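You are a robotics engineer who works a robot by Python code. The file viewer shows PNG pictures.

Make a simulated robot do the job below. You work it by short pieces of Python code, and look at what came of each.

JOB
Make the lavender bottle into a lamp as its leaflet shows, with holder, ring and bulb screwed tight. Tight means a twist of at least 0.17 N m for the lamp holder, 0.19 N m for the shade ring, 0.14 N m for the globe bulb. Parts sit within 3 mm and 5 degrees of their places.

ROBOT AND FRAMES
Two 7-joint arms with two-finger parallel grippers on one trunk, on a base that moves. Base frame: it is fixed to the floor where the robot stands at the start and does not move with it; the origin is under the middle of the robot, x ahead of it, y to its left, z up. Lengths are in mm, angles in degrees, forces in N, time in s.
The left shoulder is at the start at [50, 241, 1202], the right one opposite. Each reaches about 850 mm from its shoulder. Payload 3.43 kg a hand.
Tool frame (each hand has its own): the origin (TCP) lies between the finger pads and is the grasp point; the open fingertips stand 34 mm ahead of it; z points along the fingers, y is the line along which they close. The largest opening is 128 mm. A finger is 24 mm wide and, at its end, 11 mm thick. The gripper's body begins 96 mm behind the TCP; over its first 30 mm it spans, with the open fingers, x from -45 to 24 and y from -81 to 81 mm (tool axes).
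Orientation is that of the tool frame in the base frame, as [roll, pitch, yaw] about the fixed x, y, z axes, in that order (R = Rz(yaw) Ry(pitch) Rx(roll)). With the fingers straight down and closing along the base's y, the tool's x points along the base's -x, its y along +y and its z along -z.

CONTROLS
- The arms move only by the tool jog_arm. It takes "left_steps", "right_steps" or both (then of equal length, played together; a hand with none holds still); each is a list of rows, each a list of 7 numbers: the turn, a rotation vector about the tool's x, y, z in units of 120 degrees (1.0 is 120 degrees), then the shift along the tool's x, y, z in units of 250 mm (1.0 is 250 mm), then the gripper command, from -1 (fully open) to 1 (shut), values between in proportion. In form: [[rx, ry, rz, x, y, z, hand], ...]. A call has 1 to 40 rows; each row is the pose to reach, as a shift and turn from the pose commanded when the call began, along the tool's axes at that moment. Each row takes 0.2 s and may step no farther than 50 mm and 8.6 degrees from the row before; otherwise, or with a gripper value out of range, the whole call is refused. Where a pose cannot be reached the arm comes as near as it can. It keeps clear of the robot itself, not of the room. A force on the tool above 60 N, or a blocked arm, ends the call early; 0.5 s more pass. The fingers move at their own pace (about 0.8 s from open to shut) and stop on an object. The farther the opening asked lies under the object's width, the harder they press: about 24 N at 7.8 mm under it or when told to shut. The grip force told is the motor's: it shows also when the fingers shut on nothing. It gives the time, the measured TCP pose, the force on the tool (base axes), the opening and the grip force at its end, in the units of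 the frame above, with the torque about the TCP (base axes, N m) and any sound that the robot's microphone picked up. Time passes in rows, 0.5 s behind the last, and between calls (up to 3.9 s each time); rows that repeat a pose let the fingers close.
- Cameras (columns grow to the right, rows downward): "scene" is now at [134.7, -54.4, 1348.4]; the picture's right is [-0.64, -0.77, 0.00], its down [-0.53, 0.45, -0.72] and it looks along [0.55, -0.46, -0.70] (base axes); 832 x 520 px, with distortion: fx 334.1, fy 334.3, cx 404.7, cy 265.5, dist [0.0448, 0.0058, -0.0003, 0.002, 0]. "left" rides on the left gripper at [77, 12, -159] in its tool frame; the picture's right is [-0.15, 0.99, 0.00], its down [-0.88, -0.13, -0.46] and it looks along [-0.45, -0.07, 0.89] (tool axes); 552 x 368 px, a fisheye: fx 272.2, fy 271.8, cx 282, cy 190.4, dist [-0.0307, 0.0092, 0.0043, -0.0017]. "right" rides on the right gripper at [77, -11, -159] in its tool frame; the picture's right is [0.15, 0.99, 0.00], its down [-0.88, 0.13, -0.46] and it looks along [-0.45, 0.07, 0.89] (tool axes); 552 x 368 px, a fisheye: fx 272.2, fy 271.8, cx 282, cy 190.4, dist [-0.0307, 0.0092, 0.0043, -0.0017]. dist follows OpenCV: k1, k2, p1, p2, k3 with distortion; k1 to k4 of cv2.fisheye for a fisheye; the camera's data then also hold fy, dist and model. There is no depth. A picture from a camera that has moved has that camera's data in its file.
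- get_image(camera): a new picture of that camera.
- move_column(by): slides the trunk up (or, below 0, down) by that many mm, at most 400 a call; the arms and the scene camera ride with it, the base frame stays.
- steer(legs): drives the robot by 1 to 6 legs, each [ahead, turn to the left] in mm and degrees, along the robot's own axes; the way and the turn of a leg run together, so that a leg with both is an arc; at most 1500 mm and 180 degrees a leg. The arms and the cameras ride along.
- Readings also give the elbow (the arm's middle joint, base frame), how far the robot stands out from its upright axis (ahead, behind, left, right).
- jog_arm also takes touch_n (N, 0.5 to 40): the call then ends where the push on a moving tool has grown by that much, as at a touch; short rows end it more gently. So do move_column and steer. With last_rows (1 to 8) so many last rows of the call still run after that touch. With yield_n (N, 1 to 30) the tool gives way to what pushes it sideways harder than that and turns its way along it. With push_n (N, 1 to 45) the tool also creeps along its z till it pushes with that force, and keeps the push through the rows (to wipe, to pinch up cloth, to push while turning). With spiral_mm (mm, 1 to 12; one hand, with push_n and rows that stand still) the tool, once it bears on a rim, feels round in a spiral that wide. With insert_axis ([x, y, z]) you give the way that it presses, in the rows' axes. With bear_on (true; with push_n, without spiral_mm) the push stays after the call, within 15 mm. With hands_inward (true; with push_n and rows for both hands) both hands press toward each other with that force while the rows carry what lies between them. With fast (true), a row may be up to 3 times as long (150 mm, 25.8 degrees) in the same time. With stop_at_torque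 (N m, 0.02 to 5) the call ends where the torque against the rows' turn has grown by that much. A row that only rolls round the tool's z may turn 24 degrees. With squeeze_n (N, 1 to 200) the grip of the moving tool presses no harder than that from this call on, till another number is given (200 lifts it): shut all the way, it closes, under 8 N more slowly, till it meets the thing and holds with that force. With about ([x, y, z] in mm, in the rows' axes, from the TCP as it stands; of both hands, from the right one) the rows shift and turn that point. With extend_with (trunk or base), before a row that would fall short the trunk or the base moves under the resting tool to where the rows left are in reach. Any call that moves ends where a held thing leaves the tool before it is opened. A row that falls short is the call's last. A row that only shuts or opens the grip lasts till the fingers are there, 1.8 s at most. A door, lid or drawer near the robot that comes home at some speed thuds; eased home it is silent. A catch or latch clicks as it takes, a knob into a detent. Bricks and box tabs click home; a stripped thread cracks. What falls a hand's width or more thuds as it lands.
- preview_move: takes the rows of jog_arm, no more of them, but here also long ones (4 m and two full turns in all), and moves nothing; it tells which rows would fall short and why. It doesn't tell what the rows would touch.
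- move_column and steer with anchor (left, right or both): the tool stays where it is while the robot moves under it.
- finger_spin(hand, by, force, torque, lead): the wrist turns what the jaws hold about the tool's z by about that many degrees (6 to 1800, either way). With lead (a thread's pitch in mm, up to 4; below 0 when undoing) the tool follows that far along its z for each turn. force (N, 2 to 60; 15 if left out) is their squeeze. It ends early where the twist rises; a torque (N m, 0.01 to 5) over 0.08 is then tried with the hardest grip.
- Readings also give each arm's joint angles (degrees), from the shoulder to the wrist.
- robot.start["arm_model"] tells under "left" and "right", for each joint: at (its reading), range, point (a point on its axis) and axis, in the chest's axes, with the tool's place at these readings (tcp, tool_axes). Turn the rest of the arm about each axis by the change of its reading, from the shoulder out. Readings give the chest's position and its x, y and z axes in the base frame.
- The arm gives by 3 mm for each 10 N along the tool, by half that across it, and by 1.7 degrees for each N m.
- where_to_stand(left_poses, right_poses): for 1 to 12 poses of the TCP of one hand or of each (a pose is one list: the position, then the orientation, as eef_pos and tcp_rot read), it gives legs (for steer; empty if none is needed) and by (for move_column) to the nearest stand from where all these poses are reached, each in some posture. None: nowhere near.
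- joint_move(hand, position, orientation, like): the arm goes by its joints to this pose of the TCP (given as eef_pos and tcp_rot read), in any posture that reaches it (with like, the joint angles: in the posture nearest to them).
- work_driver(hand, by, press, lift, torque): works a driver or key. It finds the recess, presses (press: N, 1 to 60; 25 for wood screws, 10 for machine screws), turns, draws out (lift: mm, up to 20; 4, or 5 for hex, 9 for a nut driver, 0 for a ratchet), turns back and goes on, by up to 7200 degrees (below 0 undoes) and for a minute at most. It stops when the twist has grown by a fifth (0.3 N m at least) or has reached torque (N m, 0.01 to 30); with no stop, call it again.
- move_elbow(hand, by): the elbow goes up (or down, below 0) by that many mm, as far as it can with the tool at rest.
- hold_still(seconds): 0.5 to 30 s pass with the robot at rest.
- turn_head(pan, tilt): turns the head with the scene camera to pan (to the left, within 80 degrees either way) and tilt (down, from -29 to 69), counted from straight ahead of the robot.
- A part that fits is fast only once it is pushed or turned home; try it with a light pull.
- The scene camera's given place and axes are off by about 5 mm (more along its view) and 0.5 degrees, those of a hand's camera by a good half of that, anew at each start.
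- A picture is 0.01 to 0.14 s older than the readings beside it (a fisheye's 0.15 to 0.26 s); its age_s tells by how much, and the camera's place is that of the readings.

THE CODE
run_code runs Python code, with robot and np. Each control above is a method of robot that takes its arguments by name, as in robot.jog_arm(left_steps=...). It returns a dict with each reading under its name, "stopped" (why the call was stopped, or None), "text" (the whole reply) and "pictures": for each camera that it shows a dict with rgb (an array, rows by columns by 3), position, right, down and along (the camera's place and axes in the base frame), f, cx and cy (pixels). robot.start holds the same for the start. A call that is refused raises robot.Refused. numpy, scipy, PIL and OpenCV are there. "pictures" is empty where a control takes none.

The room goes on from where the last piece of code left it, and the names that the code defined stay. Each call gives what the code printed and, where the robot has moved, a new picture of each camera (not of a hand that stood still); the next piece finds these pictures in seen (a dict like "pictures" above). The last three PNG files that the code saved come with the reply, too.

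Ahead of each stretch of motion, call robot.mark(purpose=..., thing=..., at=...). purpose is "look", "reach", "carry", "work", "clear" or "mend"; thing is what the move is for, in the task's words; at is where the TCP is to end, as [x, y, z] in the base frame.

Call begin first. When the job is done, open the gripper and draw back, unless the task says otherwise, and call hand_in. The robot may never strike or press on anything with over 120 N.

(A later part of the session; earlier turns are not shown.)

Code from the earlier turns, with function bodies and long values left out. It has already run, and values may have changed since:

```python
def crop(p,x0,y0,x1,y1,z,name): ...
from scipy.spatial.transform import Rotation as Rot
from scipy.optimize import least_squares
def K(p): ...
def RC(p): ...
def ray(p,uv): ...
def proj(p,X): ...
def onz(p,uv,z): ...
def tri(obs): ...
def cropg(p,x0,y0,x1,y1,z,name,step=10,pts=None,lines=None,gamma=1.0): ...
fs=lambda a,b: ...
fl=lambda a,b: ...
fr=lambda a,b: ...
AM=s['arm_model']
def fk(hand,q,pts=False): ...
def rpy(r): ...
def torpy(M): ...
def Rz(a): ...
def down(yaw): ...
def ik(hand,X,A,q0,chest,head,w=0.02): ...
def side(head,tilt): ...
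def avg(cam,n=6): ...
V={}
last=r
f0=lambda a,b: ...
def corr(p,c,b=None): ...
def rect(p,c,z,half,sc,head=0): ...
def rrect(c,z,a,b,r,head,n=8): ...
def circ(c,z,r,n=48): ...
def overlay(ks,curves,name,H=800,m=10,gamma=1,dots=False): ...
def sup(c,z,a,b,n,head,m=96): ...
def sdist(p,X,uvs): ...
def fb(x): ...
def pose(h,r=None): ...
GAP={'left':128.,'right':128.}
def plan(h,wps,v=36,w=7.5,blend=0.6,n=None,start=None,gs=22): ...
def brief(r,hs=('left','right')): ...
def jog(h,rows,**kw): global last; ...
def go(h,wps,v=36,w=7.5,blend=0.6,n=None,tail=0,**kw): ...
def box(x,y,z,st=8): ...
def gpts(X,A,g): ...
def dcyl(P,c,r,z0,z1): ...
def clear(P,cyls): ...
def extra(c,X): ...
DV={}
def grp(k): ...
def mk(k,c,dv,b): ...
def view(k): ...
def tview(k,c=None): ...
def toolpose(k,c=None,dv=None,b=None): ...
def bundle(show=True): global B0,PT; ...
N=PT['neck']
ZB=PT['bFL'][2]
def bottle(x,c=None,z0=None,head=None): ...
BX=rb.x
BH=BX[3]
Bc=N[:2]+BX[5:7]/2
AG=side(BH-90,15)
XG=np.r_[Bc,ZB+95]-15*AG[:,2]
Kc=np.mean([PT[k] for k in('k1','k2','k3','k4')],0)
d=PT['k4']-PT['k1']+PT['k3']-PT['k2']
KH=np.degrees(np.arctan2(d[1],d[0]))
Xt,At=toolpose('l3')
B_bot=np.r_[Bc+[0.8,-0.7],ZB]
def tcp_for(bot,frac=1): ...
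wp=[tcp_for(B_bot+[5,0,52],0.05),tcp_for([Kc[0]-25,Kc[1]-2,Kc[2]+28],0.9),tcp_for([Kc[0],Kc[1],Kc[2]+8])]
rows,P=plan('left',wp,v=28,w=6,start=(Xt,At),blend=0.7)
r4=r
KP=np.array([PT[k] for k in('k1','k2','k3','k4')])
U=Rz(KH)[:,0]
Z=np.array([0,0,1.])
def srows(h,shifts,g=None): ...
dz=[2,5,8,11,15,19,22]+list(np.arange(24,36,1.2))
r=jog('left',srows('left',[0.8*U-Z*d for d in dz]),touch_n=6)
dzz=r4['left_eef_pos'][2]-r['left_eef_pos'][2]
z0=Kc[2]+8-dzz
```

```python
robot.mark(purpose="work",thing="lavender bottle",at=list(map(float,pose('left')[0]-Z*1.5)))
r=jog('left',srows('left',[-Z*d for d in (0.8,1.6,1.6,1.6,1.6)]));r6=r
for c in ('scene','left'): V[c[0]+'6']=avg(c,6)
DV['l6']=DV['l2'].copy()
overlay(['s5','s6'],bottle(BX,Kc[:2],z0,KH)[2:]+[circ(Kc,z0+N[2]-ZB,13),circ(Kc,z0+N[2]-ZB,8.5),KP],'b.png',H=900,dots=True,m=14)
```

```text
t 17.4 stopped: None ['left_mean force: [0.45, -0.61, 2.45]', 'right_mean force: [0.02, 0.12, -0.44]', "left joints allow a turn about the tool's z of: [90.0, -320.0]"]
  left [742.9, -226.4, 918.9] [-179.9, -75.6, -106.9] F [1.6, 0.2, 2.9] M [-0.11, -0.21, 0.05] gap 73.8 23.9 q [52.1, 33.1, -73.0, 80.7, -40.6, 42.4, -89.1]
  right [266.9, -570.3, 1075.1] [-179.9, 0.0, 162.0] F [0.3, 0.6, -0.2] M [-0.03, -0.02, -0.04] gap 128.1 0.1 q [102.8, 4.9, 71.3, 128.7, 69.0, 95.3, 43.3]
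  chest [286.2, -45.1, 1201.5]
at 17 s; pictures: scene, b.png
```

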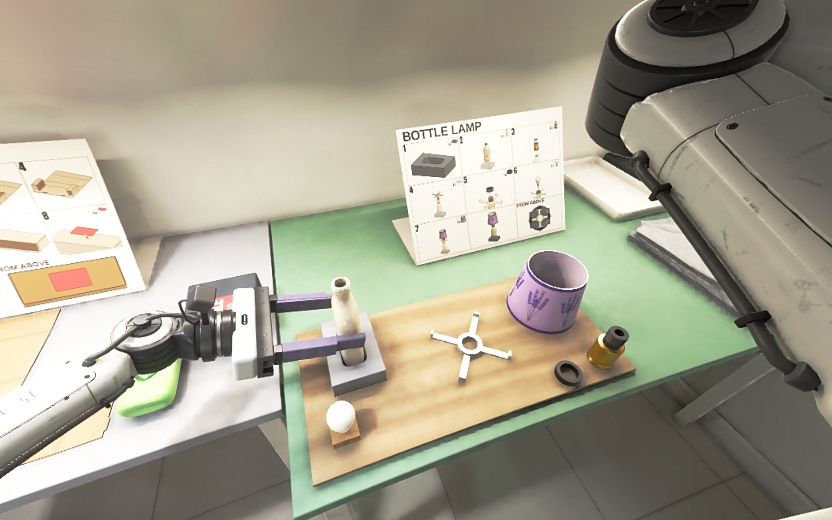

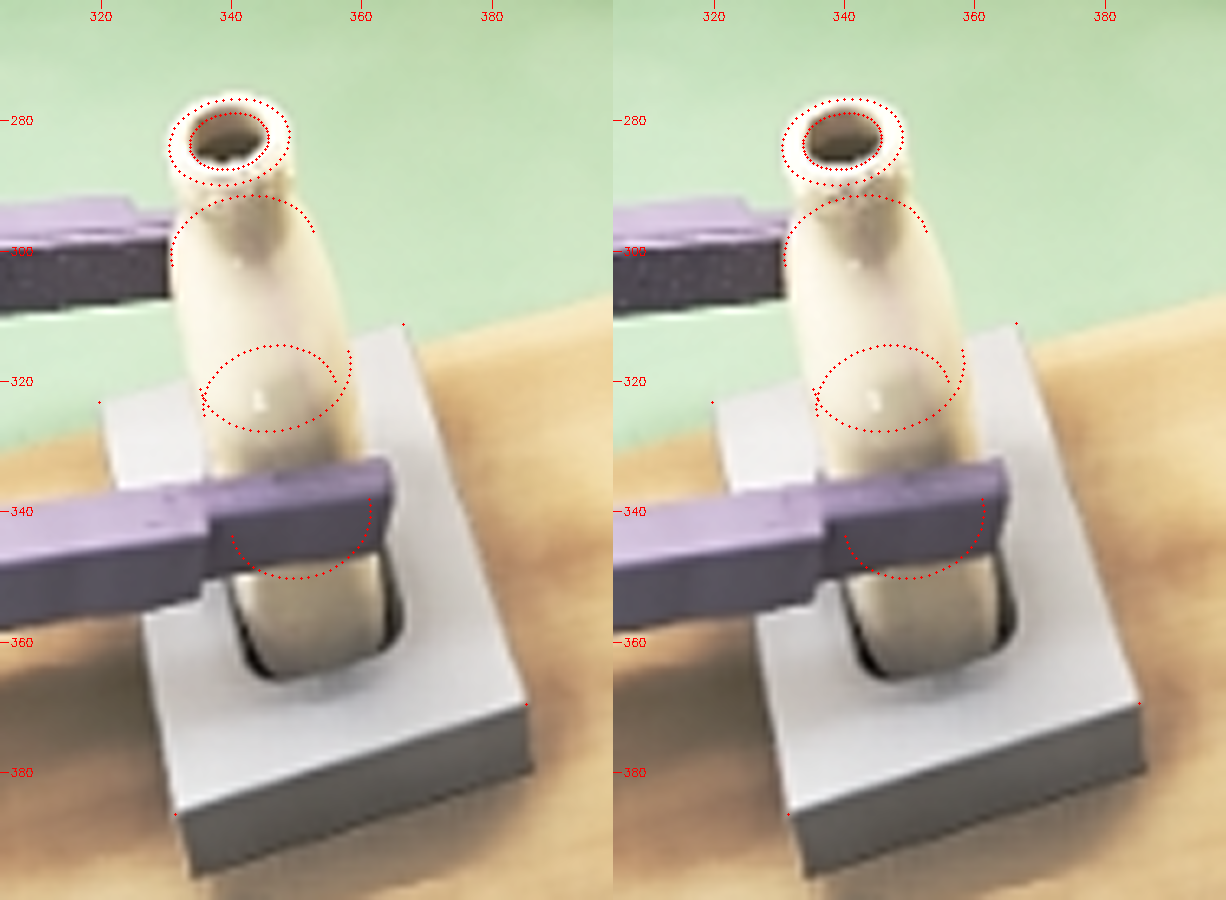

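```python
Hc=PT['hold'];Rc=PT['ring'];Sp=PT['spid']
f2=lambda a,b:np.array([(a+.5)/6-.5+420,(b+.5)/6-.5+240]);gl1=lambda a,b:np.array([(a+.5)/7-.5+40,(b+.5)/7-.5+100]);gl2=lambda a,b:np.array([(a+.5)/7-.5+75,(b+.5)/7-.5+80])
TOP={'s1':[f2(*x) for x in[(648,140),(690,78),(770,61),(900,95),(1010,220),(980,280),(890,299),(760,265),(680,205)]],'l1':[gl1(*x) for x in[(163,760),(195,685),(260,672),(360,745),(425,890),(400,970),(350,985),(240,925)]],'l2':[gl2(*x) for x in[(70,315),(130,230),(250,150),(360,123),(396,145),(330,220),(210,297),(110,334)]]}
BOT={'s1':[f2(*x) for x in[(515,370),(550,455),(650,535),(780,567),(880,545),(920,505),(960,380),(570,260)]],'l1':[gl1(*x) for x in[(420,463),(520,500),(610,600),(642,710),(630,775),(290,580),(520,870)]],'l2':[gl2(*x) for x in[(210,675),(280,695),(400,660),(520,570),(585,460),(490,290),(140,500)]]}
def fsh(x): return np.concatenate([sdist(view(k),circ(x,x[2],x[3],200),u) for k,u in TOP.items()]+[sdist(view(k),np.vstack([circ(x,x[2],x[3],200),circ(x,ZB,x[4],200)]),u) for k,u in BOT.items()])
def lsq(f,x0,st=0.2):
    x0=np.array(x0,float);I=np.eye(len(x0))*st
    return least_squares(f,x0,jac=lambda x:np.array([(f(x+d)-f(x-d))/(2*np.abs(d).sum()) for d in I]).T)
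rs=lsq(fsh,[605,-600,905,45,55]);SH=rs.x;print(SH,rs.fun.std())
overlay(['s1','r1','l2'],[circ(Hc,ZB,19.5),circ(Hc,ZB+50,19.5),circ(Hc,ZB+50,13),circ(Hc,Hc[2],13),circ(Hc,Hc[2],6),circ(Rc,ZB,20),circ(Rc,Rc[2],20),circ(Rc,Rc[2],14)],'a.png',H=480,dots=True,m=5)
overlay(['s1','l1','l2'],[circ(Sp,Sp[2],21),circ(Sp,Sp[2],14),circ(Sp,ZB,14),circ(Sp,Sp[2],62)],'b.png',H=560,dots=True,m=5)
CH=np.array(last['chest position']);HD=-17.93;C=Rz(HD)
def wfk(h,q):
    x,a,PP=fk(h,q,True);return C@x+CH,C@a,PP@C.T+CH
qr=np.array(last['right_joint angles'])
qe,e,PP=ik('right',[Hc[0],Hc[1],965],down(KH-45),np.array([80,80,-85,110,-92,85,-115.]),CH,HD);print(qe,e,PP[3])
def seg(q0,q1,n=13):
    F=[wfk('right',q0+(q1-q0)*t) for t in np.linspace(0,1,n)];X=np.array([f[0] for f in F]);d=X[-1]-X[0]
    t=np.clip((X-X[0])@d/(d@d),0,1);dev=np.linalg.norm(X-X[0]-t[:,None]*d,axis=1).max()
    rot=sum(np.degrees(Rot.from_matrix(F[i][1]@F[i+1][1].T).magnitude()) for i in range(n-1))
    return F,np.linalg.norm(np.diff(X,axis=0),axis=1).sum(),dev,min(X[0,2],X[-1,2])-X[:,2].min(),rot
print('direct',seg(qr,qe)[1:])
from scipy.optimize import minimize
def cost(q):
    a=seg(qr,q,7);b=seg(q,qe,7);return a[1]+b[1]+1.0*(a[4]+b[4])+0.004*(np.sum((q-qr)**2)+np.sum((q-qe)**2))
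rg=np.array(AM['right']['range']);res=minimize(cost,[50,35,0,105,0,95,-40],bounds=np.c_[rg[:,0]+8,rg[:,1]-12]);qv=res.x;print(qv)
for a in(seg(qr,qv,7),seg(qv,qe,7)):
    print(a[1:])
    for f in a[0]: print('  ',f[0],f[1][:,2],'elbow',f[2][3],'wrist',f[2][5])
```

```text
[ 615.12 -611.18  917.99   51.84   66.52] 0.6336374288677449
[  82.4    90.8   -82.55  111.23  -89.96   89.82 -115.32] 0.001071176293983299 [ 178.92 -589.98 1202.02]
direct (np.float64(1289.6694885174636), np.float64(443.08967795062654), np.float64(0.0), np.float64(154.78147026317848))
[ 72.87  83.31 -23.5  132.   -26.92 103.   -65.79]
(np.float64(641.5980280008397), np.float64(225.98358432642905), np.float64(0.0), np.float64(77.09276572048432))
   [ 268.04 -569.44 1074.5 ] [ 0.  0. -1.] elbow [ 529.29 -424.92 1275.77] wrist [ 268.01 -569.57 1310.5 ]
   [ 166.71 -507.61 1131.25] [-0.23  0.14 -0.96] elbow [ 496.96 -483.79 1252.05] wrist [ 221.46 -539.95 1358.53]
   [ 127.46 -418.97 1198.87] [-0.35  0.33 -0.87] elbow [ 452.38 -531.88 1229.56] wrist [ 210.7  -497.86 1405.13]
   [ 155.96 -334.72 1255.1 ] [-0.34  0.52 -0.78] elbow [ 398.23 -567.75 1211.5 ] wrist [ 235.97 -458.14 1439.65]
   [ 233.79 -283.3  1277.89] [-0.23  0.64 -0.74] elbow [ 337.58 -590.65 1200.45] wrist [ 287.46 -433.51 1451.82]
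   [ 324.29 -280.23 1255.79] [-0.1   0.64 -0.76] elbow [ 273.73 -600.28 1198.25] wrist [ 347.75 -431.25 1435.62]
   [ 386.34 -322.98 1194.11] [-0.04  0.54 -0.84] elbow [ 210.15 -596.64 1206.02] wrist [ 396.58 -451.38 1391.86]
(np.float64(401.1256990653743), np.float64(68.24090690067058), np.float64(0.0), np.float64(39.62382255527399))
   [ 386.34 -322.98 1194.11] [-0.04  0.54 -0.84] elbow [ 210.15 -596.64 1206.02] wrist [ 396.58 -451.38 1391.86]
   [ 431.75 -350.8  1172.41] [ 0.03  0.52 -0.85] elbow [ 206.02 -595.94 1206.75] wrist [ 424.23 -473.8  1373.68]
   [ 468.99 -388.23 1141.12] [ 0.09  0.46 -0.88] elbow [ 201.48 -595.1  1206.87] wrist [ 447.83 -497.74 1349.1 ]
   [ 494.48 -433.85 1101.87] [ 0.12  0.38 -0.92] elbow [ 196.5  -594.12 1206.4 ] wrist [ 466.12 -522.71 1318.66]
   [ 505.48 -485.57 1057.23] [ 0.12  0.26 -0.96] elbow [ 191.07 -592.96 1205.4 ] wrist [ 478.02 -548.06 1283.15]
   [ 500.49 -540.8  1010.44] [ 0.08  0.14 -0.99] elbow [ 185.21 -591.59 1203.92] wrist [ 482.67 -573.05 1243.55]
   [ 479.48 -596.82  965.  ] [-0. -0. -1.] elbow [ 178.92 -589.98 1202.02] wrist [ 479.5  -596.88 1201.  ]
at 17 s; pictures: a.png, b.png
```

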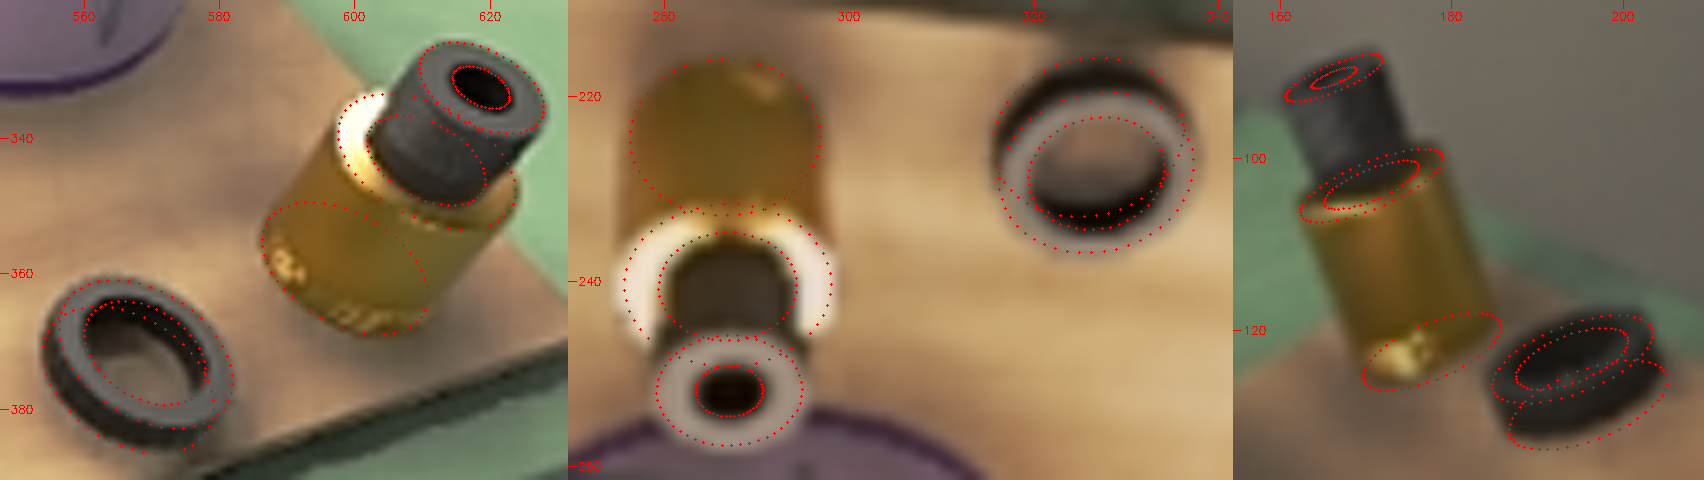

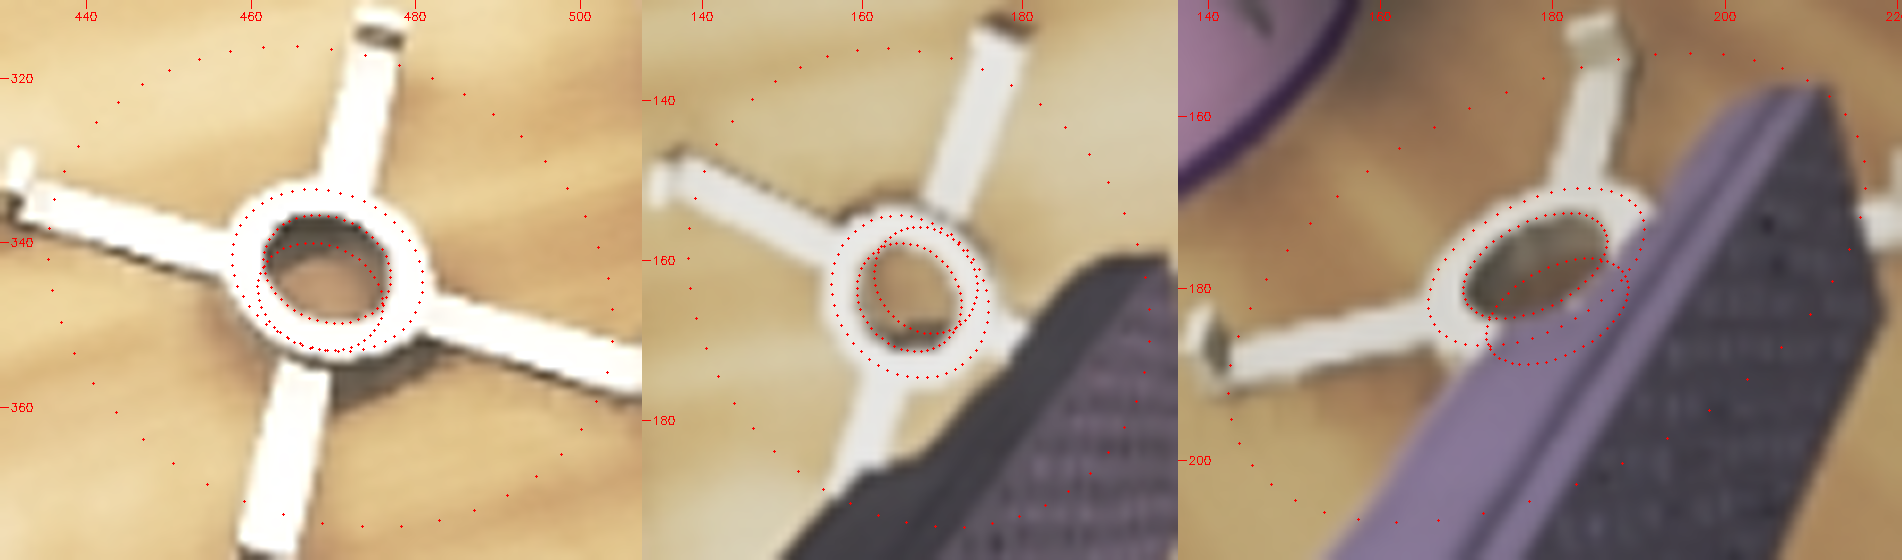

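```python
SHO=wfk('right',qr)[2][1]
def pen(F):
    p=0
    for X,A,PP in F:
        l=C.T@(X-CH);d=np.hypot(l[0]-50,min(l[1]+241,0));p+=max(0,270-d)**2*0.05+max(0,965-X[2])**2*0.3
    return p
def cost(q):
    a=seg(qr,q,7);b=seg(q,qe,7);return a[1]+b[1]+1.0*(a[4]+b[4])+0.002*(np.sum((q-qr)**2)+np.sum((q-qe)**2))+pen(a[0])+pen(b[0])+0.05*(max(0,a[2]-130)**2+max(0,b[2]-130)**2)
best=[]
for q0 in([60,50,20,85,0,103,-40],[40,45,20,90,0,103,-40],[70,40,30,80,30,103,0]):
    res=minimize(cost,q0,bounds=np.c_[rg[:,0]+8,rg[:,1]-8]);best.append((res.fun,res.x));print(res.fun,res.x)
qv=min(best,key=lambda b:b[0])[1]
for a in(seg(qr,qv,7),seg(qv,qe,7)):
    print(a[1:])
    for f in a[0]: print('  ',f[0],f[1][:,2],'elbow',f[2][3],'wrist',f[2][5])
print(tri([(view('l2'),(92,27)),(view('l4'),(302,0))]),onz(view('l2'),(115,88),800),onz(view('r1'),(25,185),800))
```

```text
1845.18614753627 [ 30.3   68.3   29.86  73.18  10.96 107.   -46.28]
1845.186147947396 [ 30.31  68.3   29.86  73.18  10.96 107.   -46.27]
1845.1861477149168 [ 30.3   68.3   29.86  73.18  10.96 107.   -46.27]
(np.float64(562.9968877005178), np.float64(187.72866378585968), np.float64(0.0), np.float64(141.61564346384094))
   [ 268.04 -569.44 1074.5 ] [ 0.  0. -1.] elbow [ 529.29 -424.92 1275.77] wrist [ 268.01 -569.57 1310.5 ]
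   [ 185.86 -568.22 1109.28] [-0.33  0.17 -0.93] elbow [ 508.29 -475.62 1213.76] wrist [ 263.77 -607.66 1328.53]
   [ 128.37 -558.24 1178.39] [-0.6   0.36 -0.71] elbow [ 467.9  -516.32 1158.54] wrist [ 270.5  -643.05 1346.61]
   [ 114.34 -546.21 1267.92] [-0.74  0.56 -0.38] elbow [ 412.78 -546.86 1117.72] wrist [ 288.34 -677.68 1358.13]
   [ 151.71 -539.77 1353.49] [-0.68  0.73 -0.02] elbow [ 349.96 -568.04 1096.62] wrist [ 312.27 -712.69 1357.49]
   [ 232.04 -545.1  1407.98] [-0.43  0.86  0.27] elbow [ 287.73 -581.33 1097.49] wrist [ 333.9  -747.97 1343.45]
   [ 331.02 -565.11 1412.49] [-0.06  0.92  0.39] elbow [ 234.5  -588.49 1119.24] wrist [ 345.06 -782.15 1320.9 ]
(np.float64(623.694139134683), np.float64(174.4610683896381), np.float64(0.0), np.float64(126.37489371621325))
   [ 331.02 -565.11 1412.49] [-0.06  0.92  0.39] elbow [ 234.5  -588.49 1119.24] wrist [ 345.06 -782.15 1320.9 ]
   [ 438.73 -508.9  1376.48] [0.15 0.98 0.13] elbow [ 237.81 -594.17 1142.4 ] wrist [ 403.9  -740.32 1346.  ]
   [ 513.07 -477.22 1298.23] [ 0.27  0.94 -0.21] elbow [ 235.14 -597.28 1163.18] wrist [ 448.93 -698.65 1348.69]
   [ 548.87 -479.04 1200.75] [ 0.3   0.78 -0.55] elbow [ 227.01 -598.19 1180.4 ] wrist [ 479.02 -663.04 1330.99]
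   [ 548.61 -509.21 1105.56] [ 0.23  0.54 -0.81] elbow [ 214.2  -597.18 1193.08] wrist [ 493.66 -635.7  1297.07]
   [ 521.21 -553.7  1025.88] [ 0.12  0.26 -0.96] elbow [ 197.75 -594.42 1200.46] wrist [ 493.23 -615.11 1252.03]
   [ 479.48 -596.82  965.  ] [-0. -0. -1.] elbow [ 178.92 -589.98 1202.02] wrist [ 479.5  -596.88 1201.  ]
(array([ 719.89, -257.42, 1053.97]), [array([30.2, -9.3]), array([-29.6,  -0.3])]) [  245.97 -1366.61   800.  ] [  279.49 -1275.     800.  ]
at 17 s; pictures: none, as the robot has not moved
```

```python
qe,e,PP=ik('right',[Hc[0],Hc[1],975],down(KH-35),np.array([80,88,-85,110,90,-88,55.]),CH,HD);print(qe,e,PP[3])
print('direct',seg(qr,qe)[1:])
def pen(F):
    p=0
    for X,A,PP in F:
        l=C.T@(X-CH);d=np.hypot(l[0]-50,min(l[1]+241,0));p+=max(0,250-d)**2*0.05+max(0,975-X[2])**2*0.3+max(0,(C.T@(PP[3]-CH))[1]+285)**2*0.3
    return p
best=[]
for q0 in([0,45,0,110,80,0,50],[10,20,20,100,80,0,50],[-10,60,-20,100,80,0,50]):
    res=minimize(cost,q0,bounds=np.c_[rg[:,0]+8,rg[:,1]-12]);best.append((res.fun,res.x));print(res.fun,res.x)
qv=min(best,key=lambda b:b[0])[1]
for a in(seg(qr,qv,7),seg(qv,qe,7)):
    print(a[1:])
    for f in a[0]: print('  ',f[0],f[1][:,2],'elbow',f[2][3],'wrist',f[2][5])
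```

```text
[ 83.32  90.77 -81.61 111.21  90.71 -91.56  54.69] 0.000577961484391827 [ 179.01 -590.01 1202.58]
direct (np.float64(2082.84108384765), np.float64(677.0532302843211), np.float64(0.0), np.float64(372.68746803726464))
2438.560477479809 [97.79 13.13  9.74 10.   37.4  89.63 67.45]
2440.650015657931 [97.61 14.1  11.78 10.   34.01 89.32 53.63]
1873.397527908763 [-58.    67.4   86.02  26.36 152.   -89.67  34.44]
(np.float64(686.6674347495954), np.float64(132.7654806488739), np.float64(0.0), np.float64(237.88484158665398))
   [ 268.04 -569.44 1074.5 ] [ 0.  0. -1.] elbow [ 529.29 -424.92 1275.77] wrist [ 268.01 -569.57 1310.5 ]
   [ 129.05 -731.39 1102.18] [-0.71 -0.3  -0.64] elbow [ 501.23 -473.7  1135.77] wrist [ 296.59 -660.49 1252.51]
   [ 100.23 -883.11 1171.1 ] [-0.77 -0.64  0.01] elbow [ 410.7  -498.73 1028.1 ] wrist [ 280.92 -731.33 1167.56]
   [ 148.24 -981.83 1191.16] [-0.29 -0.87  0.41] elbow [ 288.34 -508.12  982.23] wrist [ 216.79 -777.41 1095.2 ]
   [  199.29 -1004.85  1165.36] [ 0.31 -0.85  0.42] elbow [ 174.42 -513.3  1003.04] wrist [ 126.63 -803.3  1066.41]
   [ 222.87 -964.25 1140.74] [ 0.75 -0.62  0.23] elbow [ 102.91 -523.87 1070.1 ] wrist [  45.11 -818.41 1087.53]
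   [ 228.27 -888.36 1141.32] [ 0.97 -0.24  0.01] elbow [  88.44 -543.47 1146.95] wrist [  -0.54 -830.58 1139.8 ]
(np.float64(537.7046422320025), np.float64(113.57826356260617), np.float64(0.0), np.float64(127.51414957570321))
   [ 228.27 -888.36 1141.32] [ 0.97 -0.24  0.01] elbow [  88.44 -543.47 1146.95] wrist [  -0.54 -830.58 1139.8 ]
   [ 385.15 -830.86 1081.14] [ 0.97  0.13 -0.2 ] elbow [ 130.85 -562.67 1126.8 ] wrist [ 156.06 -862.27 1128.34]
   [ 493.34 -748.35 1053.89] [ 0.8   0.42 -0.43] elbow [ 170.07 -578.73 1129.96] wrist [ 304.23 -846.61 1155.27]
   [ 541.91 -676.02 1036.39] [ 0.55  0.5  -0.67] elbow [ 196.34 -589.63 1149.35] wrist [ 412.82 -793.1  1195.53]
   [ 543.22 -632.46 1017.88] [ 0.3   0.39 -0.87] elbow [ 205.03 -594.62 1174.63] wrist [ 472.06 -723.87 1223.49]
   [ 516.29 -612.52  997.46] [ 0.11  0.19 -0.98] elbow [ 197.21 -594.24 1195.14] wrist [ 489.42 -657.11 1227.65]
   [ 479.48 -596.82  975.  ] [ 0. -0. -1.] elbow [ 179.01 -590.01 1202.58] wrist [ 479.47 -596.86 1211.  ]
at 17 s; pictures: none, as the robot has not moved
```

```python
import time
def fkv(h,Q):
    m=AM[h];n=len(Q);Rm=np.tile(np.eye(3),(n,1,1));t=np.zeros((n,3));PP=[]
    for i in range(7):
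        a=np.array(m['axis'][i],float);a/=np.linalg.norm(a);p=np.array(m['point'][i],float);PP.append(Rm@p+t)
        Kx=np.array([[0,-a[2],a[1]],[a[2],0,-a[0]],[-a[1],a[0],0]]);th=np.radians(Q[:,i]-m['at'][i])[:,None,None]
        Ri=np.eye(3)+np.sin(th)*Kx+(1-np.cos(th))*(Kx@Kx);t=np.einsum('nij,nj->ni',Rm,p-Ri@p)+t;Rm=Rm@Ri
    return Rm@np.array(m['tcp'])+t,Rm@np.array(m['tool_axes']).T,PP
tt=np.linspace(0,1,11)[:,None]
def cost2(x,nv):
    qs=[qr,*x.reshape(nv,7),qe];Q=np.vstack([a+(b-a)*tt for a,b in zip(qs[:-1],qs[1:])]);X,A,PP=fkv('right',Q)
    Ln=lambda Y:np.sqrt((np.diff(Y,axis=0)**2).sum(1)+1e-3).sum()
    c=Ln(X)+0.4*Ln(PP[5])+0.3*Ln(PP[3])+30*Ln(A.reshape(-1,9))
    for Y in X.reshape(nv+1,-1,3):
        d=Y[-1]-Y[0];t=np.clip((Y-Y[0])@d/(d@d),0,1);c+=0.05*(np.maximum(0,np.linalg.norm(Y-Y[0]-t[:,None]*d,axis=1)-160)**2).sum()+0.2*(np.maximum(0,min(Y[0,2],Y[-1,2])-30-Y[:,2])**2).sum()
    dd=np.hypot(X[:,0]-50,np.minimum(X[:,1]+241,0))
    return c+0.05*(np.maximum(0,250-dd)**2).sum()+0.3*(np.maximum(0,975-1201.5-X[:,2])**2).sum()+0.3*(np.maximum(0,PP[3][:,1]+285)**2).sum()
rng=np.random.default_rng(0);t0=time.time();out={1:[],2:[]}
for nv in(1,2):
    t0=time.time()
    while time.time()-t0<20:
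        x0=np.concatenate([np.clip(qr+(qe-qr)*(i+1)/(nv+1)+rng.normal(0,1,7)*[50,25,45,30,45,45,40]-[70,0,0,20,0,0,0],rg[:,0]+8,rg[:,1]-10) for i in range(nv)])
        res=minimize(cost2,x0,args=(nv,),bounds=np.tile(np.c_[rg[:,0]+8,rg[:,1]-10],(nv,1)),options=dict(maxiter=80));out[nv].append((res.fun,res.x))
    out[nv].sort(key=lambda b:b[0])
    for b in out[nv][:3]: print(nv,b)
    qs=[qr,*out[nv][0][1].reshape(nv,7),qe]
    for q0,q1 in zip(qs[:-1],qs[1:]):
        a=seg(q0,q1,5);print(a[1:])
        for f in a[0][1:]: print('  ',f[0],f[1][:,2],'elbow',f[2][3],'wrist',f[2][5])
```

```text
1 (np.float64(2216.92902429586), array([-58.  ,  79.98,  81.56,  10.  , 154.  , -96.86,  15.39]))
1 (np.float64(2216.9290243073087), array([-58.  ,  79.98,  81.56,  10.  , 154.  , -96.86,  15.39]))
1 (np.float64(2216.9290243074724), array([-58.  ,  79.98,  81.56,  10.  , 154.  , -96.86,  15.39]))
(np.float64(725.0152550831136), np.float64(167.42606283698902), np.float64(0.0), np.float64(246.51787936678082))
   [  97.7  -834.72 1156.31] [-0.82 -0.51 -0.26] elbow [ 451.52 -501.39 1079.28] wrist [ 291.57 -714.99 1217.79]
   [  163.37 -1012.97  1207.98] [-0.2  -0.89  0.42] elbow [ 272.98 -529.28 1003.88] wrist [ 211.38 -804.01 1109.35]
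   [  236.18 -1011.9   1163.44] [ 0.63 -0.72  0.28] elbow [ 137.97 -546.13 1074.57] wrist [  86.99 -841.61 1096.8 ]
   [ 263.71 -898.26 1157.11] [ 0.98 -0.18 -0.04] elbow [ 138.14 -575.18 1180.77] wrist [  31.69 -855.97 1165.86]
(np.float64(469.0481027818504), np.float64(92.454430792669), np.float64(0.0), np.float64(114.896065923574))
   [ 422.44 -819.25 1094.79] [ 0.88  0.26 -0.4 ] elbow [ 167.87 -585.24 1171.19] wrist [ 215.26 -881.61 1189.03]
   [ 497.7  -723.64 1049.74] [ 0.52  0.43 -0.74] elbow [ 188.11 -591.64 1181.52] wrist [ 373.85 -824.3  1223.59]
   [ 502.79 -653.48 1009.88] [ 0.17  0.27 -0.95] elbow [ 190.44 -592.81 1197.04] wrist [ 461.72 -717.24 1233.37]
   [ 479.48 -596.82  975.  ] [ 0. -0. -1.] elbow [ 179.01 -590.01 1202.58] wrist [ 479.47 -596.86 1211.  ]
2 (np.float64(1801.948263155146), array([-24.97,   6.61,  22.6 , 134.  ,  79.12,  80.04,  51.61, -58.  ,  89.26,  61.11, 107.25,  93.33, -86.06,  54.7 ]))
2 (np.float64(1801.9493495254032), array([-24.86,   6.62,  22.46, 134.  ,  79.02,  80.17,  51.58, -58.  ,  89.25,  61.12, 107.31,  93.26, -86.02,  54.78]))
2 (np.float64(1801.9564729519482), array([-25.11,   6.61,  22.59, 134.  ,  78.87,  80.23,  50.22, -58.  ,  89.28,  61.1 , 107.34,  93.18, -86.12,  54.52]))
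(np.float64(284.74569834069945), np.float64(113.0995463455218), np.float64(0.0), np.float64(147.5810716787118))
   [ 186.67 -582.73 1104.89] [-0.6  -0.09 -0.79] elbow [ 524.58 -423.95 1110.44] wrist [ 328.35 -561.01 1292.38]
   [ 173.61 -601.87 1162.07] [-0.93 -0.25 -0.28] elbow [ 439.   -396.    971.18] wrist [ 392.41 -543.82 1228.82]
   [ 222.1  -621.57 1180.23] [-0.84 -0.48  0.24] elbow [ 296.65 -349.    898.79] wrist [ 420.33 -507.21 1122.55]
   [ 277.83 -622.46 1123.15] [-0.45 -0.76  0.48] elbow [ 138.72 -296.43  915.38] wrist [ 382.97 -444.17 1009.76]
(np.float64(512.4651684730065), np.float64(146.81068970133654), np.float64(0.0), np.float64(200.4523738825277))
   [ 448.85 -677.13 1173.33] [ 0.42 -0.65  0.63] elbow [  85.17 -392.83  965.86] wrist [ 349.62 -523.42 1024.26]
   [ 573.89 -659.14 1103.21] [ 0.95 -0.29  0.1 ] elbow [  71.83 -480.53 1043.5 ] wrist [ 349.38 -590.63 1078.73]
   [ 580.37 -627.11 1005.88] [ 0.79 -0.   -0.62] elbow [ 104.97 -549.32 1128.34] wrist [ 394.62 -626.57 1151.45]
   [ 507.87 -606.22  982.86] [ 0.12  0.05 -0.99] elbow [ 179.76 -590.21 1200.49] wrist [ 478.78 -617.04 1216.81]
(np.float64(32.41341698678037), np.float64(3.687720847399053), np.float64(0.0), np.float64(8.600581251135173))
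   [ 503.74 -601.14  980.3 ] [ 0.09  0.04 -1.  ] elbow [ 182.31 -590.87 1200.69] wrist [ 482.02 -609.99 1215.13]
   [ 497.26 -598.9   979.09] [ 0.06  0.02 -1.  ] elbow [ 183.02 -591.05 1202.45] wrist [ 483.15 -604.23 1214.61]
   [ 488.59 -598.24  977.74] [ 0.03  0.01 -1.  ] elbow [ 181.5  -590.66 1203.66] wrist [ 481.84 -600.15 1213.63]
   [ 479.48 -596.82  975.  ] [ 0. -0. -1.] elbow [ 179.01 -590.01 1202.58] wrist [ 479.47 -596.86 1211.  ]
at 17 s; pictures: none, as the robot has not moved
```

```python
def longrows(h,wps):
    X0,A0=pose(h);return [[*map(float,np.degrees(Rot.from_matrix(A0.T@A).as_rotvec())/120),*map(float,A0.T@(np.array(X)-X0)/250),-1.] for X,A in wps]
endw=[([Hc[0],Hc[1],975],down(KH-35)),([Kc[0],Kc[1],1100],down(KH))]
print(robot.preview_move(right_steps=longrows('right',endw))['text'])
for q in([-20,30,0,110,80,0,50],[10,25,30,90,80,0,50],[30,30,50,80,80,0,50],[0,50,0,100,85,-20,50],[40,40,50,50,90,0,50]):
    X,A,PP=wfk('right',np.array(q,float));print(q,X,A[:,2],'dev',seg(qr,np.array(q))[1:4],seg(np.array(q),qe)[1:4])
    print('   ',robot.preview_move(right_steps=longrows('right',[(X,A)]+endw))['text'])
```

```text
right hand would fall short: row 2 (row 2: the arm would meet the robot's body; short by 330.0 mm and 26.0 degrees; another posture of the arm reaches the last pose; with extend_with the robot looks for a place from which the rows are in reach)
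[-20, 30, 0, 110, 80, 0, 50] [ 670.36 -499.4   901.67] [ 0.99 -0.14 -0.04] dev (np.float64(1265.4390944832624), np.float64(379.8588147368356), np.float64(0.0)) (np.float64(541.8421378851947), np.float64(167.0014984538256), np.float64(0.0))
    right hand would fall short: row 1, 2, 3 (row 1: joint 3, 5, 6 at its end (1 is at the shoulder); short by 37.0 mm and 11.0 degrees; another posture of the arm reaches the last pose; with extend_with the robot looks for a place from which the rows are in reach)
[10, 25, 30, 90, 80, 0, 50] [ 620.11 -818.06 1106.25] [ 0.64 -0.68  0.36] dev (np.float64(933.1456379988441), np.float64(321.7974243958875), np.float64(0.0)) (np.float64(844.9368029968074), np.float64(356.3872044100823), np.float64(0.0))
    right hand would fall short: row 1, 2, 3 (row 1: joint 3, 5 at its end (1 is at the shoulder); short by 31.0 mm and 11.0 degrees; another posture of the arm reaches the last pose; with extend_with the robot looks for a place from which the rows are in reach)
[30, 30, 50, 80, 80, 0, 50] [ 446.51 -952.24 1239.92] [ 0.19 -0.84  0.51] dev (np.float64(736.2894481579249), np.float64(237.00155883101397), np.float64(0.0)) (np.float64(1088.2425217052169), np.float64(431.53706752181625), np.float64(0.0))
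    right hand would fall short: row 3 (row 3: the arm would meet the robot's body; short by 418.0 mm and 32.0 degrees; another posture of the arm reaches the last pose; with extend_with the robot looks for a place from which the rows are in reach)
[0, 50, 0, 100, 85, -20, 50] [ 729.71 -585.91  981.76] [ 0.98  0.02 -0.18] dev (np.float64(1428.8535550202218), np.float64(460.9495654787626), np.float64(0.0)) (np.float64(394.4510762814427), np.float64(100.08551284040193), np.float64(5.129927851152615))
    right hand would fall short: row 3 (row 3: the arm would meet the robot's body; short by 441.0 mm and 34.0 degrees; another posture of the arm reaches the last pose; with extend_with the robot looks for a place from which the rows are in reach)
[40, 40, 50, 50, 90, 0, 50] [  435.18 -1057.02  1138.54] [ 0.16 -0.96  0.23] dev (np.float64(766.1656200238457), np.float64(228.30405093982094), np.float64(0.0)) (np.float64(1117.3815825563443), np.float64(431.4393353722629), np.float64(0.0))
    right hand would fall short: row 3 (row 3: the arm would meet the robot's body; short by 409.0 mm and 31.0 degrees; another posture of the arm reaches the last pose; with extend_with the robot looks for a place from which the rows are in reach)
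at 17 s; pictures: scene
```

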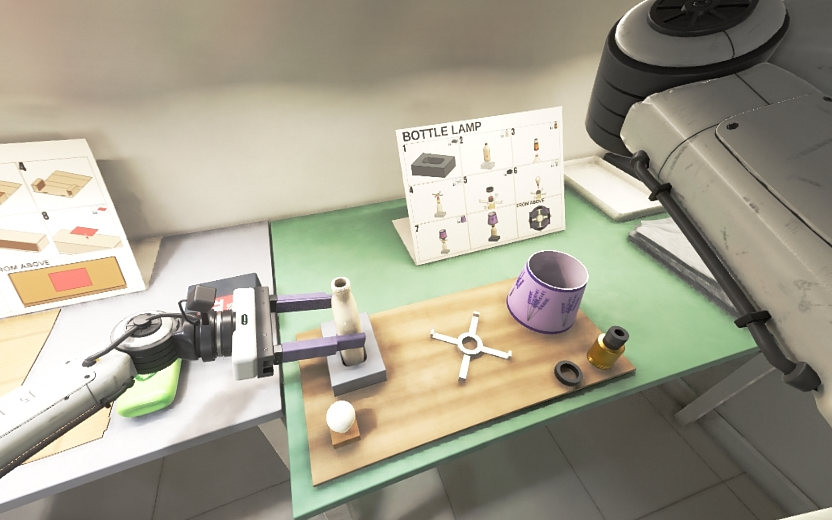

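```python
XE=[float(Hc[0]),float(Hc[1]),1030.]
qe,e,PP=ik('right',XE,down(KH-35),np.array([90,85,-85,110,90,-95,55.]),CH,HD);print(qe,e)
robot.mark(purpose="reach",thing="lamp holder",at=[float(Hc[0]),float(Hc[1]),858.])
try:
    r=robot.joint_move(hand='right',position=XE,orientation=list(map(float,torpy(down(KH-35)))),like=list(map(float,qe)));last=r;brief(r)
except robot.Refused as ex: print('refused',ex)
```

```text
[  93.54   89.56  -81.5   109.92   94.18 -101.3    55.02] 0.0008993473976907011
refused it found no way there; nothing moved
at 17 s; pictures: scene
```

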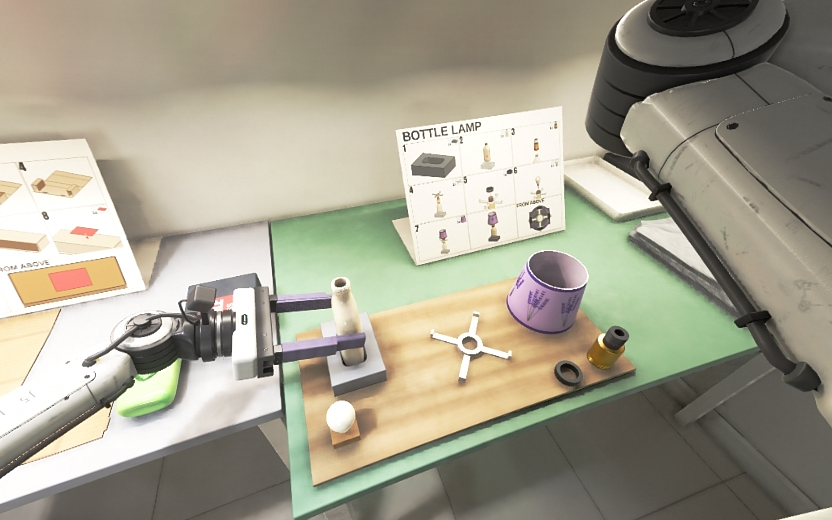

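```python
XE=[float(Hc[0]),float(Hc[1]),975.]
qeF=ik('right',XE,down(KH-35),np.array([75,85,-78,110,90,-95,55.]),CH,HD)[0];qeN=qeF*[1,1,1,1,1,-1,1]-[0,0,0,0,180,0,180]
def cost3(x,nv):
    qs=np.array([qr,*x.reshape(nv,7),qe]);Q=np.vstack([a+(b-a)*tt for a,b in zip(qs[:-1],qs[1:])]);X,A,PP=fkv('right',Q)
    Xw=X@C.T+CH;near=np.clip((130-np.hypot(Xw[:,0]-SH[0],Xw[:,1]-SH[1]))/40,0,1)
    return cost2(x,nv)+0.8*np.sqrt(np.diff(qs,axis=0)**2+4).sum()+0.3*((near*np.maximum(0,1030-Xw[:,2]))**2).sum()
lo=rg[:,0]+10;hi=rg[:,1]-12;hi[1]=75;hi[3]=129;lo[1]=12
sol={}
for nm,qe in(('F',qeF),('N',qeN)):
    t0=time.time();o=[]
    while time.time()-t0<22:
        x0=np.clip(np.array([[0,12,25,125,79,80,52],[-10,45,0,110,85,-20,55]] if nm=='F' else [[0,12,25,125,60,90,0],[0,70,0,100,0,100,-60]])+rng.normal(0,15,(2,7)),lo,hi).ravel()
        res=minimize(cost3,x0,args=(2,),bounds=np.tile(np.c_[lo,hi],(2,1)),options=dict(maxiter=90));o.append((res.fun,res.x))
    o.sort(key=lambda b:b[0]);sol[nm]=o[0][1].reshape(2,7);print(nm,[round(b[0]) for b in o],sol[nm])
    qs=[qr,*sol[nm],qe]
    for q0,q1 in zip(qs[:-1],qs[1:]):
        a=seg(q0,q1,5);print(np.array(a[1:]))
        for f in a[0][1:]: print('  ',f[0],f[1][:,2],'elbow',f[2][3],'wrist',f[2][5])
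```

```text
F [2651, 2651, 2651, 2651, 2651, 2651, 2651, 2651, 2651, 2651, 2651, 2651, 2651, 2651, 2651, 2651, 2651, 2651, 2651, 2651, 2651, 2651, 2651, 2651, 2651, 2651, 2686, 2686, 2686, 2889, 2889, 45019] [[  39.01   12.     56.29  118.74   73.72   12.76   46.65]
 [  -2.93   75.     54.89  108.86   87.8  -102.87   51.39]]
[511.37 162.69   0.   146.46]
   [ 158.7  -617.58 1109.58] [-0.58 -0.14 -0.8 ] elbow [ 533.64 -435.83 1192.29] wrist [ 294.82 -583.8  1299.38]
   [ 109.3  -667.11 1208.08] [-0.91 -0.3  -0.3 ] elbow [ 516.09 -439.51 1110.35] wrist [ 323.27 -597.07 1278.85]
   [ 151.56 -715.71 1315.85] [-0.84 -0.45  0.29] elbow [ 478.01 -436.42 1036.23] wrist [ 350.21 -608.41 1247.14]
   [ 275.49 -753.58 1370.13] [-0.41 -0.58  0.7 ] elbow [ 422.37 -427.51  975.52] wrist [ 371.56 -616.55 1203.73]
[481.89 160.67   0.   166.86]
   [ 383.17 -740.48 1436.07] [ 0.23 -0.44  0.87] elbow [ 341.04 -483.46  972.55] wrist [ 329.99 -637.8  1230.34]
   [ 496.93 -707.8  1402.29] [ 0.8  -0.26  0.54] elbow [ 263.23 -528.03 1001.96] wrist [ 308.16 -645.94 1274.87]
   [ 545.2  -674.97 1297.43] [ 0.98 -0.14 -0.13] elbow [ 203.69 -560.75 1059.85] wrist [ 313.63 -641.17 1327.89]
   [ 499.71 -651.55 1197.98] [ 0.64 -0.12 -0.76] elbow [ 173.78 -581.41 1136.56] wrist [ 348.9  -623.44 1377.32]
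[275.59  68.88   0.    44.42]
   [ 544.68 -615.79 1151.5 ] [ 0.51 -0.05 -0.86] elbow [ 196.76 -590.98 1157.26] wrist [ 423.92 -603.   1353.86]
   [ 552.9  -597.5  1097.87] [ 0.35 -0.05 -0.94] elbow [ 203.92 -594.85 1180.  ] wrist [ 470.52 -586.77 1318.77]
   [ 528.46 -596.15 1038.41] [ 0.17 -0.04 -0.98] elbow [ 196.49 -594.13 1197.19] wrist [ 487.92 -585.86 1270.67]
   [ 479.48 -596.82  975.  ] [-0. -0. -1.] elbow [ 179.   -590.   1203.01] wrist [ 479.47 -596.86 1211.  ]
N [2171, 2171, 2171, 2171, 2171, 2171, 2171, 2171, 2171, 2171, 2171, 2171, 2171, 2171, 2171, 2171, 2171, 2171, 2171, 2171, 2171, 2171, 2171, 2171, 2171, 2171, 2171, 2171, 2171, 2171, 2171, 2171, 2171, 2171, 2171, 2171, 2171, 2171] [[  45.79   12.     46.36   93.97   14.64  103.      2.97]
 [   8.17   75.      8.7    89.99  -32.64  103.   -107.14]]
[274.82  83.88   0.   115.5 ]
   [ 218.86 -558.04 1108.83] [-0.4   0.19 -0.89] elbow [ 533.93 -435.56 1202.12] wrist [ 314.17 -603.59 1319.88]
   [ 200.83 -551.13 1168.61] [-0.73  0.35 -0.58] elbow [ 521.49 -440.4  1129.09] wrist [ 374.07 -633.76 1305.94]
   [ 229.12 -550.35 1231.45] [-0.88  0.45 -0.13] elbow [ 492.67 -439.68 1061.04] wrist [ 437.41 -657.28 1261.02]
   [ 303.27 -552.94 1266.44] [-0.79  0.5   0.35] elbow [ 449.18 -433.96 1002.01] wrist [ 489.96 -670.66 1182.85]
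[371.51 115.62   0.    99.4 ]
   [ 354.97 -515.19 1317.14] [-0.46  0.74  0.49] elbow [ 375.68 -490.46  994.59] wrist [ 464.59 -689.42 1201.72]
   [ 432.48 -481.46 1306.47] [-0.1   0.92  0.39] elbow [ 301.06 -534.75 1014.8 ] wrist [ 455.73 -697.62 1214.66]
   [ 494.94 -468.55 1234.27] [0.16 0.98 0.07] elbow [ 237.7  -566.28 1061.22] wrist [ 457.12 -700.83 1216.61]
   [ 507.15 -486.18 1128.11] [ 0.2   0.92 -0.34] elbow [ 196.11 -585.01 1127.79] wrist [ 460.6  -703.28 1208.09]
[219.01  46.57   0.    72.65]
   [ 519.51 -481.61 1074.5 ] [ 0.11  0.77 -0.63] elbow [ 208.86 -592.51 1152.44] wrist [ 492.5  -663.27 1222.71]
   [ 515.46 -506.71 1029.18] [ 0.05  0.53 -0.85] elbow [ 208.67 -595.42 1176.63] wrist [ 502.5  -632.05 1228.73]
   [ 500.26 -550.3   996.64] [ 0.02  0.26 -0.97] elbow [ 197.44 -594.28 1194.89] wrist [ 496.15 -611.03 1224.65]
   [ 479.45 -596.78  974.91] [ 0.  0. -1.] elbow [ 179.   -590.   1203.01] wrist [ 479.48 -596.86 1210.91]
at 17 s; pictures: none, as the robot has not moved
```

```python
qe=qeN;qs=[qr,*sol['N'],qe]
W=[(f[0],f[1]) for q0,q1 in zip(qs[:-1],qs[1:]) for f in seg(q0,q1,5)[0][1:]]
print(robot.preview_move(right_steps=longrows('right',W+endw[1:]))['text'])
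# smooth optimum
n=24;Q0=np.vstack([q0+(q1-q0)*np.linspace(0,1,9)[1:,None] for q0,q1 in zip(qs[:-1],qs[1:])])[:-1]
def ft(x):
    Q=np.vstack([qr,x.reshape(-1,7),qe]);X,A,PP=fkv('right',Q)
    dd=np.hypot(X[:,0]-50,np.minimum(X[:,1]+241,0))
    return np.r_[np.diff(X,axis=0).ravel(),1.6*np.degrees(np.diff(A.reshape(-1,9),axis=0)).ravel()/1.414,0.8*np.diff(Q,axis=0).ravel(),np.maximum(0,275-dd),np.maximum(0,PP[3][:,1]+285)]
hi2=hi.copy();hi2[1]=92;hi2[5]=105;lo2=lo.copy();lo2[1]=4
rt=least_squares(ft,np.clip(Q0,lo2+.1,hi2-.1).ravel(),bounds=(np.tile(lo2,n-1),np.tile(hi2,n-1)))
QQ=np.vstack([rt.x.reshape(-1,7),qe]);W2=[wfk('right',q)[:2] for q in QQ]
for q in QQ[1::2]: f=wfk('right',q);print(q.round(),f[0].round(),f[1][:,2],f[2][3].round(),f[2][5].round())
print(robot.preview_move(right_steps=longrows('right',W2+endw[1:]))['text'])
```

```text
every row is in reach
[ 88.   5.  71. 108.  52. 102.  43.] [ 263. -580. 1095.] [-0.44  0.32 -0.84] [ 538. -427. 1197.] [ 367. -655. 1293.]
[ 73.   4.  73.  93.  36. 105.  35.] [ 259. -593. 1116.] [-0.81  0.44 -0.39] [ 529. -422. 1119.] [ 449. -697. 1208.]
[ 52.   4.  70.  86.  23. 105.  20.] [ 263. -603. 1136.] [-0.89  0.4   0.21] [ 483. -405. 1019.] [ 474. -698. 1086.]
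[ 29.   5.  62.  84.  14. 105.  -1.] [ 293. -598. 1141.] [-0.64  0.32  0.7 ] [ 396. -378.  937.] [ 443. -673.  975.]
[  9.  10.  55.  83.   5. 105. -24.] [ 331. -588. 1135.] [-0.21  0.31  0.93] [ 294. -375.  905.] [ 381. -662.  917.]
[ -8.  23.  46.  81.  -2. 105. -49.] [ 371. -580. 1120.] [0.21 0.43 0.88] [ 194. -409.  922.] [ 321. -681.  913.]
[-20.  40.  39.  78.  -8. 105. -74.] [ 408. -575. 1098.] [0.49 0.62 0.61] [ 133. -470.  982.] [ 294. -722.  954.]
[-27.  60.  31.  74. -15. 105. -96.] [ 442. -573. 1070.] [0.54 0.82 0.21] [ 127. -534. 1062.] [ 314. -766. 1022.]
[ -19.   78.   16.   71.  -27.  105. -114.] [ 468. -576. 1042.] [ 0.38  0.89 -0.25] [ 165. -579. 1140.] [ 379. -787. 1101.]
[  13.   86.  -13.   77.  -46.  103. -122.] [ 474. -582. 1020.] [ 0.15  0.74 -0.65] [ 188. -591. 1180.] [ 438. -758. 1173.]
[  46.   89.  -43.   93.  -67.   97. -126.] [ 477. -589.  997.] [ 0.02  0.41 -0.91] [ 187. -592. 1199.] [ 472. -686. 1212.]
[  77.   91.  -76.  111.  -89.   91. -125.] [ 479. -597.  975.] [ 0.  0. -1.] [ 179. -590. 1203.] [ 479. -597. 1211.]
every row is in reach
at 17 s; pictures: scene
```

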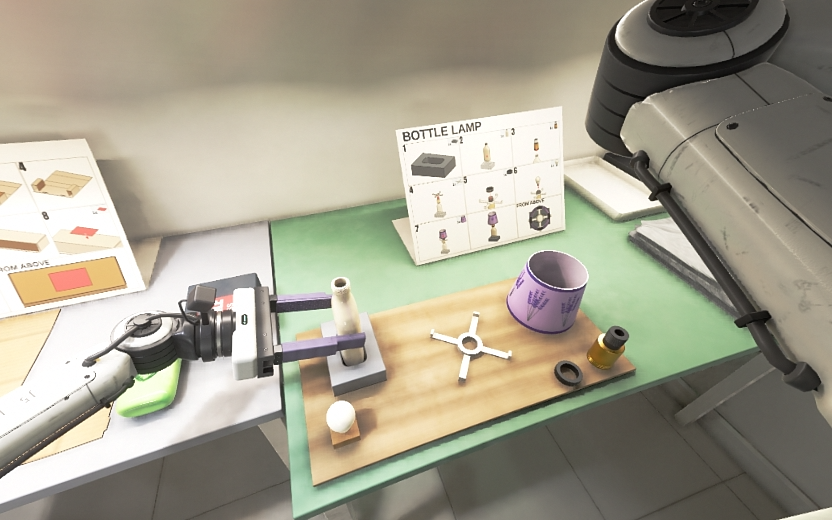

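```python
def ft(x):
    Q=np.vstack([qr,x.reshape(-1,7),qe]);X,A,PP=fkv('right',Q)
    dd=np.hypot(X[:,0]-50,np.minimum(X[:,1]+241,0))
    return np.r_[np.diff(X,axis=0).ravel(),3.5*np.degrees(np.diff(A.reshape(-1,9),axis=0)).ravel()/1.414,0.8*np.diff(Q,axis=0).ravel(),np.maximum(0,280-dd),np.maximum(0,PP[3][:,1]+285),np.maximum(0,1110-1201-PP[5][:,2])]
rt=least_squares(ft,np.clip(Q0,lo2+.1,hi2-.1).ravel(),bounds=(np.tile(lo2,n-1),np.tile(hi2,n-1)))
QQ=np.vstack([rt.x.reshape(-1,7),qe]);W2=[wfk('right',q)[:2] for q in QQ]
for q in QQ[2::3]: f=wfk('right',q);print(q.round(),f[0].round(),f[1][:,2],f[2][3].round(),f[2][5].round())
wp=[(X,A,128-58*min(1,(i+1)/10)) for i,(X,A) in enumerate(W2)];wp[-1]=(np.r_[Hc[:2],960],down(KH-35),70)
rows,P=plan('right',wp,v=40,w=8.2,blend=0.5);print(len(rows))
CY={'holder':(Hc,20,808,889),'shade':(SH,62,808,919),'bottle':(Kc,38,808,1000)};print(clear(P,CY))
if len(rows)<=38: print(robot.preview_move(right_steps=rows+longrows('right',endw[1:]))['text'])
else: print(robot.preview_move(right_steps=rows[1::2]+longrows('right',endw[1:]))['text'])
```

```text
[ 93.   5.  70. 104.  41. 104.  49.] [ 260. -569. 1140.] [-0.5   0.39 -0.77] [ 537. -426. 1227.] [ 377. -662. 1323.]
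[ 82.   4.  73.  92.  15. 105.  40.] [ 258. -568. 1207.] [-0.81  0.55 -0.19] [ 537. -424. 1164.] [ 450. -697. 1253.]
[ 52.  11.  58.  90.   3. 105.   5.] [ 305. -558. 1267.] [-0.67  0.61  0.42] [ 469. -436. 1024.] [ 464. -701. 1167.]
[ 20.  36.  35.  90.  -1. 105. -44.] [ 396. -523. 1276.] [-0.2   0.79  0.59] [ 296. -501.  977.] [ 442. -709. 1138.]
[ -1.  69.  19.  89.  -6. 105. -91.] [ 466. -488. 1219.] [0.12 0.98 0.19] [ 186. -573. 1097.] [ 438. -718. 1174.]
[  16.   89.  -10.   86.  -24.  105. -118.] [ 484. -506. 1136.] [ 0.13  0.91 -0.4 ] [ 185. -591. 1198.] [ 454. -720. 1230.]
[  50.   89.  -40.   94.  -56.  102. -126.] [ 481. -549. 1054.] [ 0.05  0.54 -0.84] [ 186. -592. 1202.] [ 470. -677. 1252.]
[  77.   91.  -76.  111.  -89.   91. -125.] [ 479. -597.  975.] [ 0.  0. -1.] [ 179. -590. 1203.] [ 479. -597. 1211.]
38
{'holder': np.float64(40.0), 'shade': np.float64(35.9), 'bottle': np.float64(302.5)}
every row is in reach
at 17 s; pictures: scene
```

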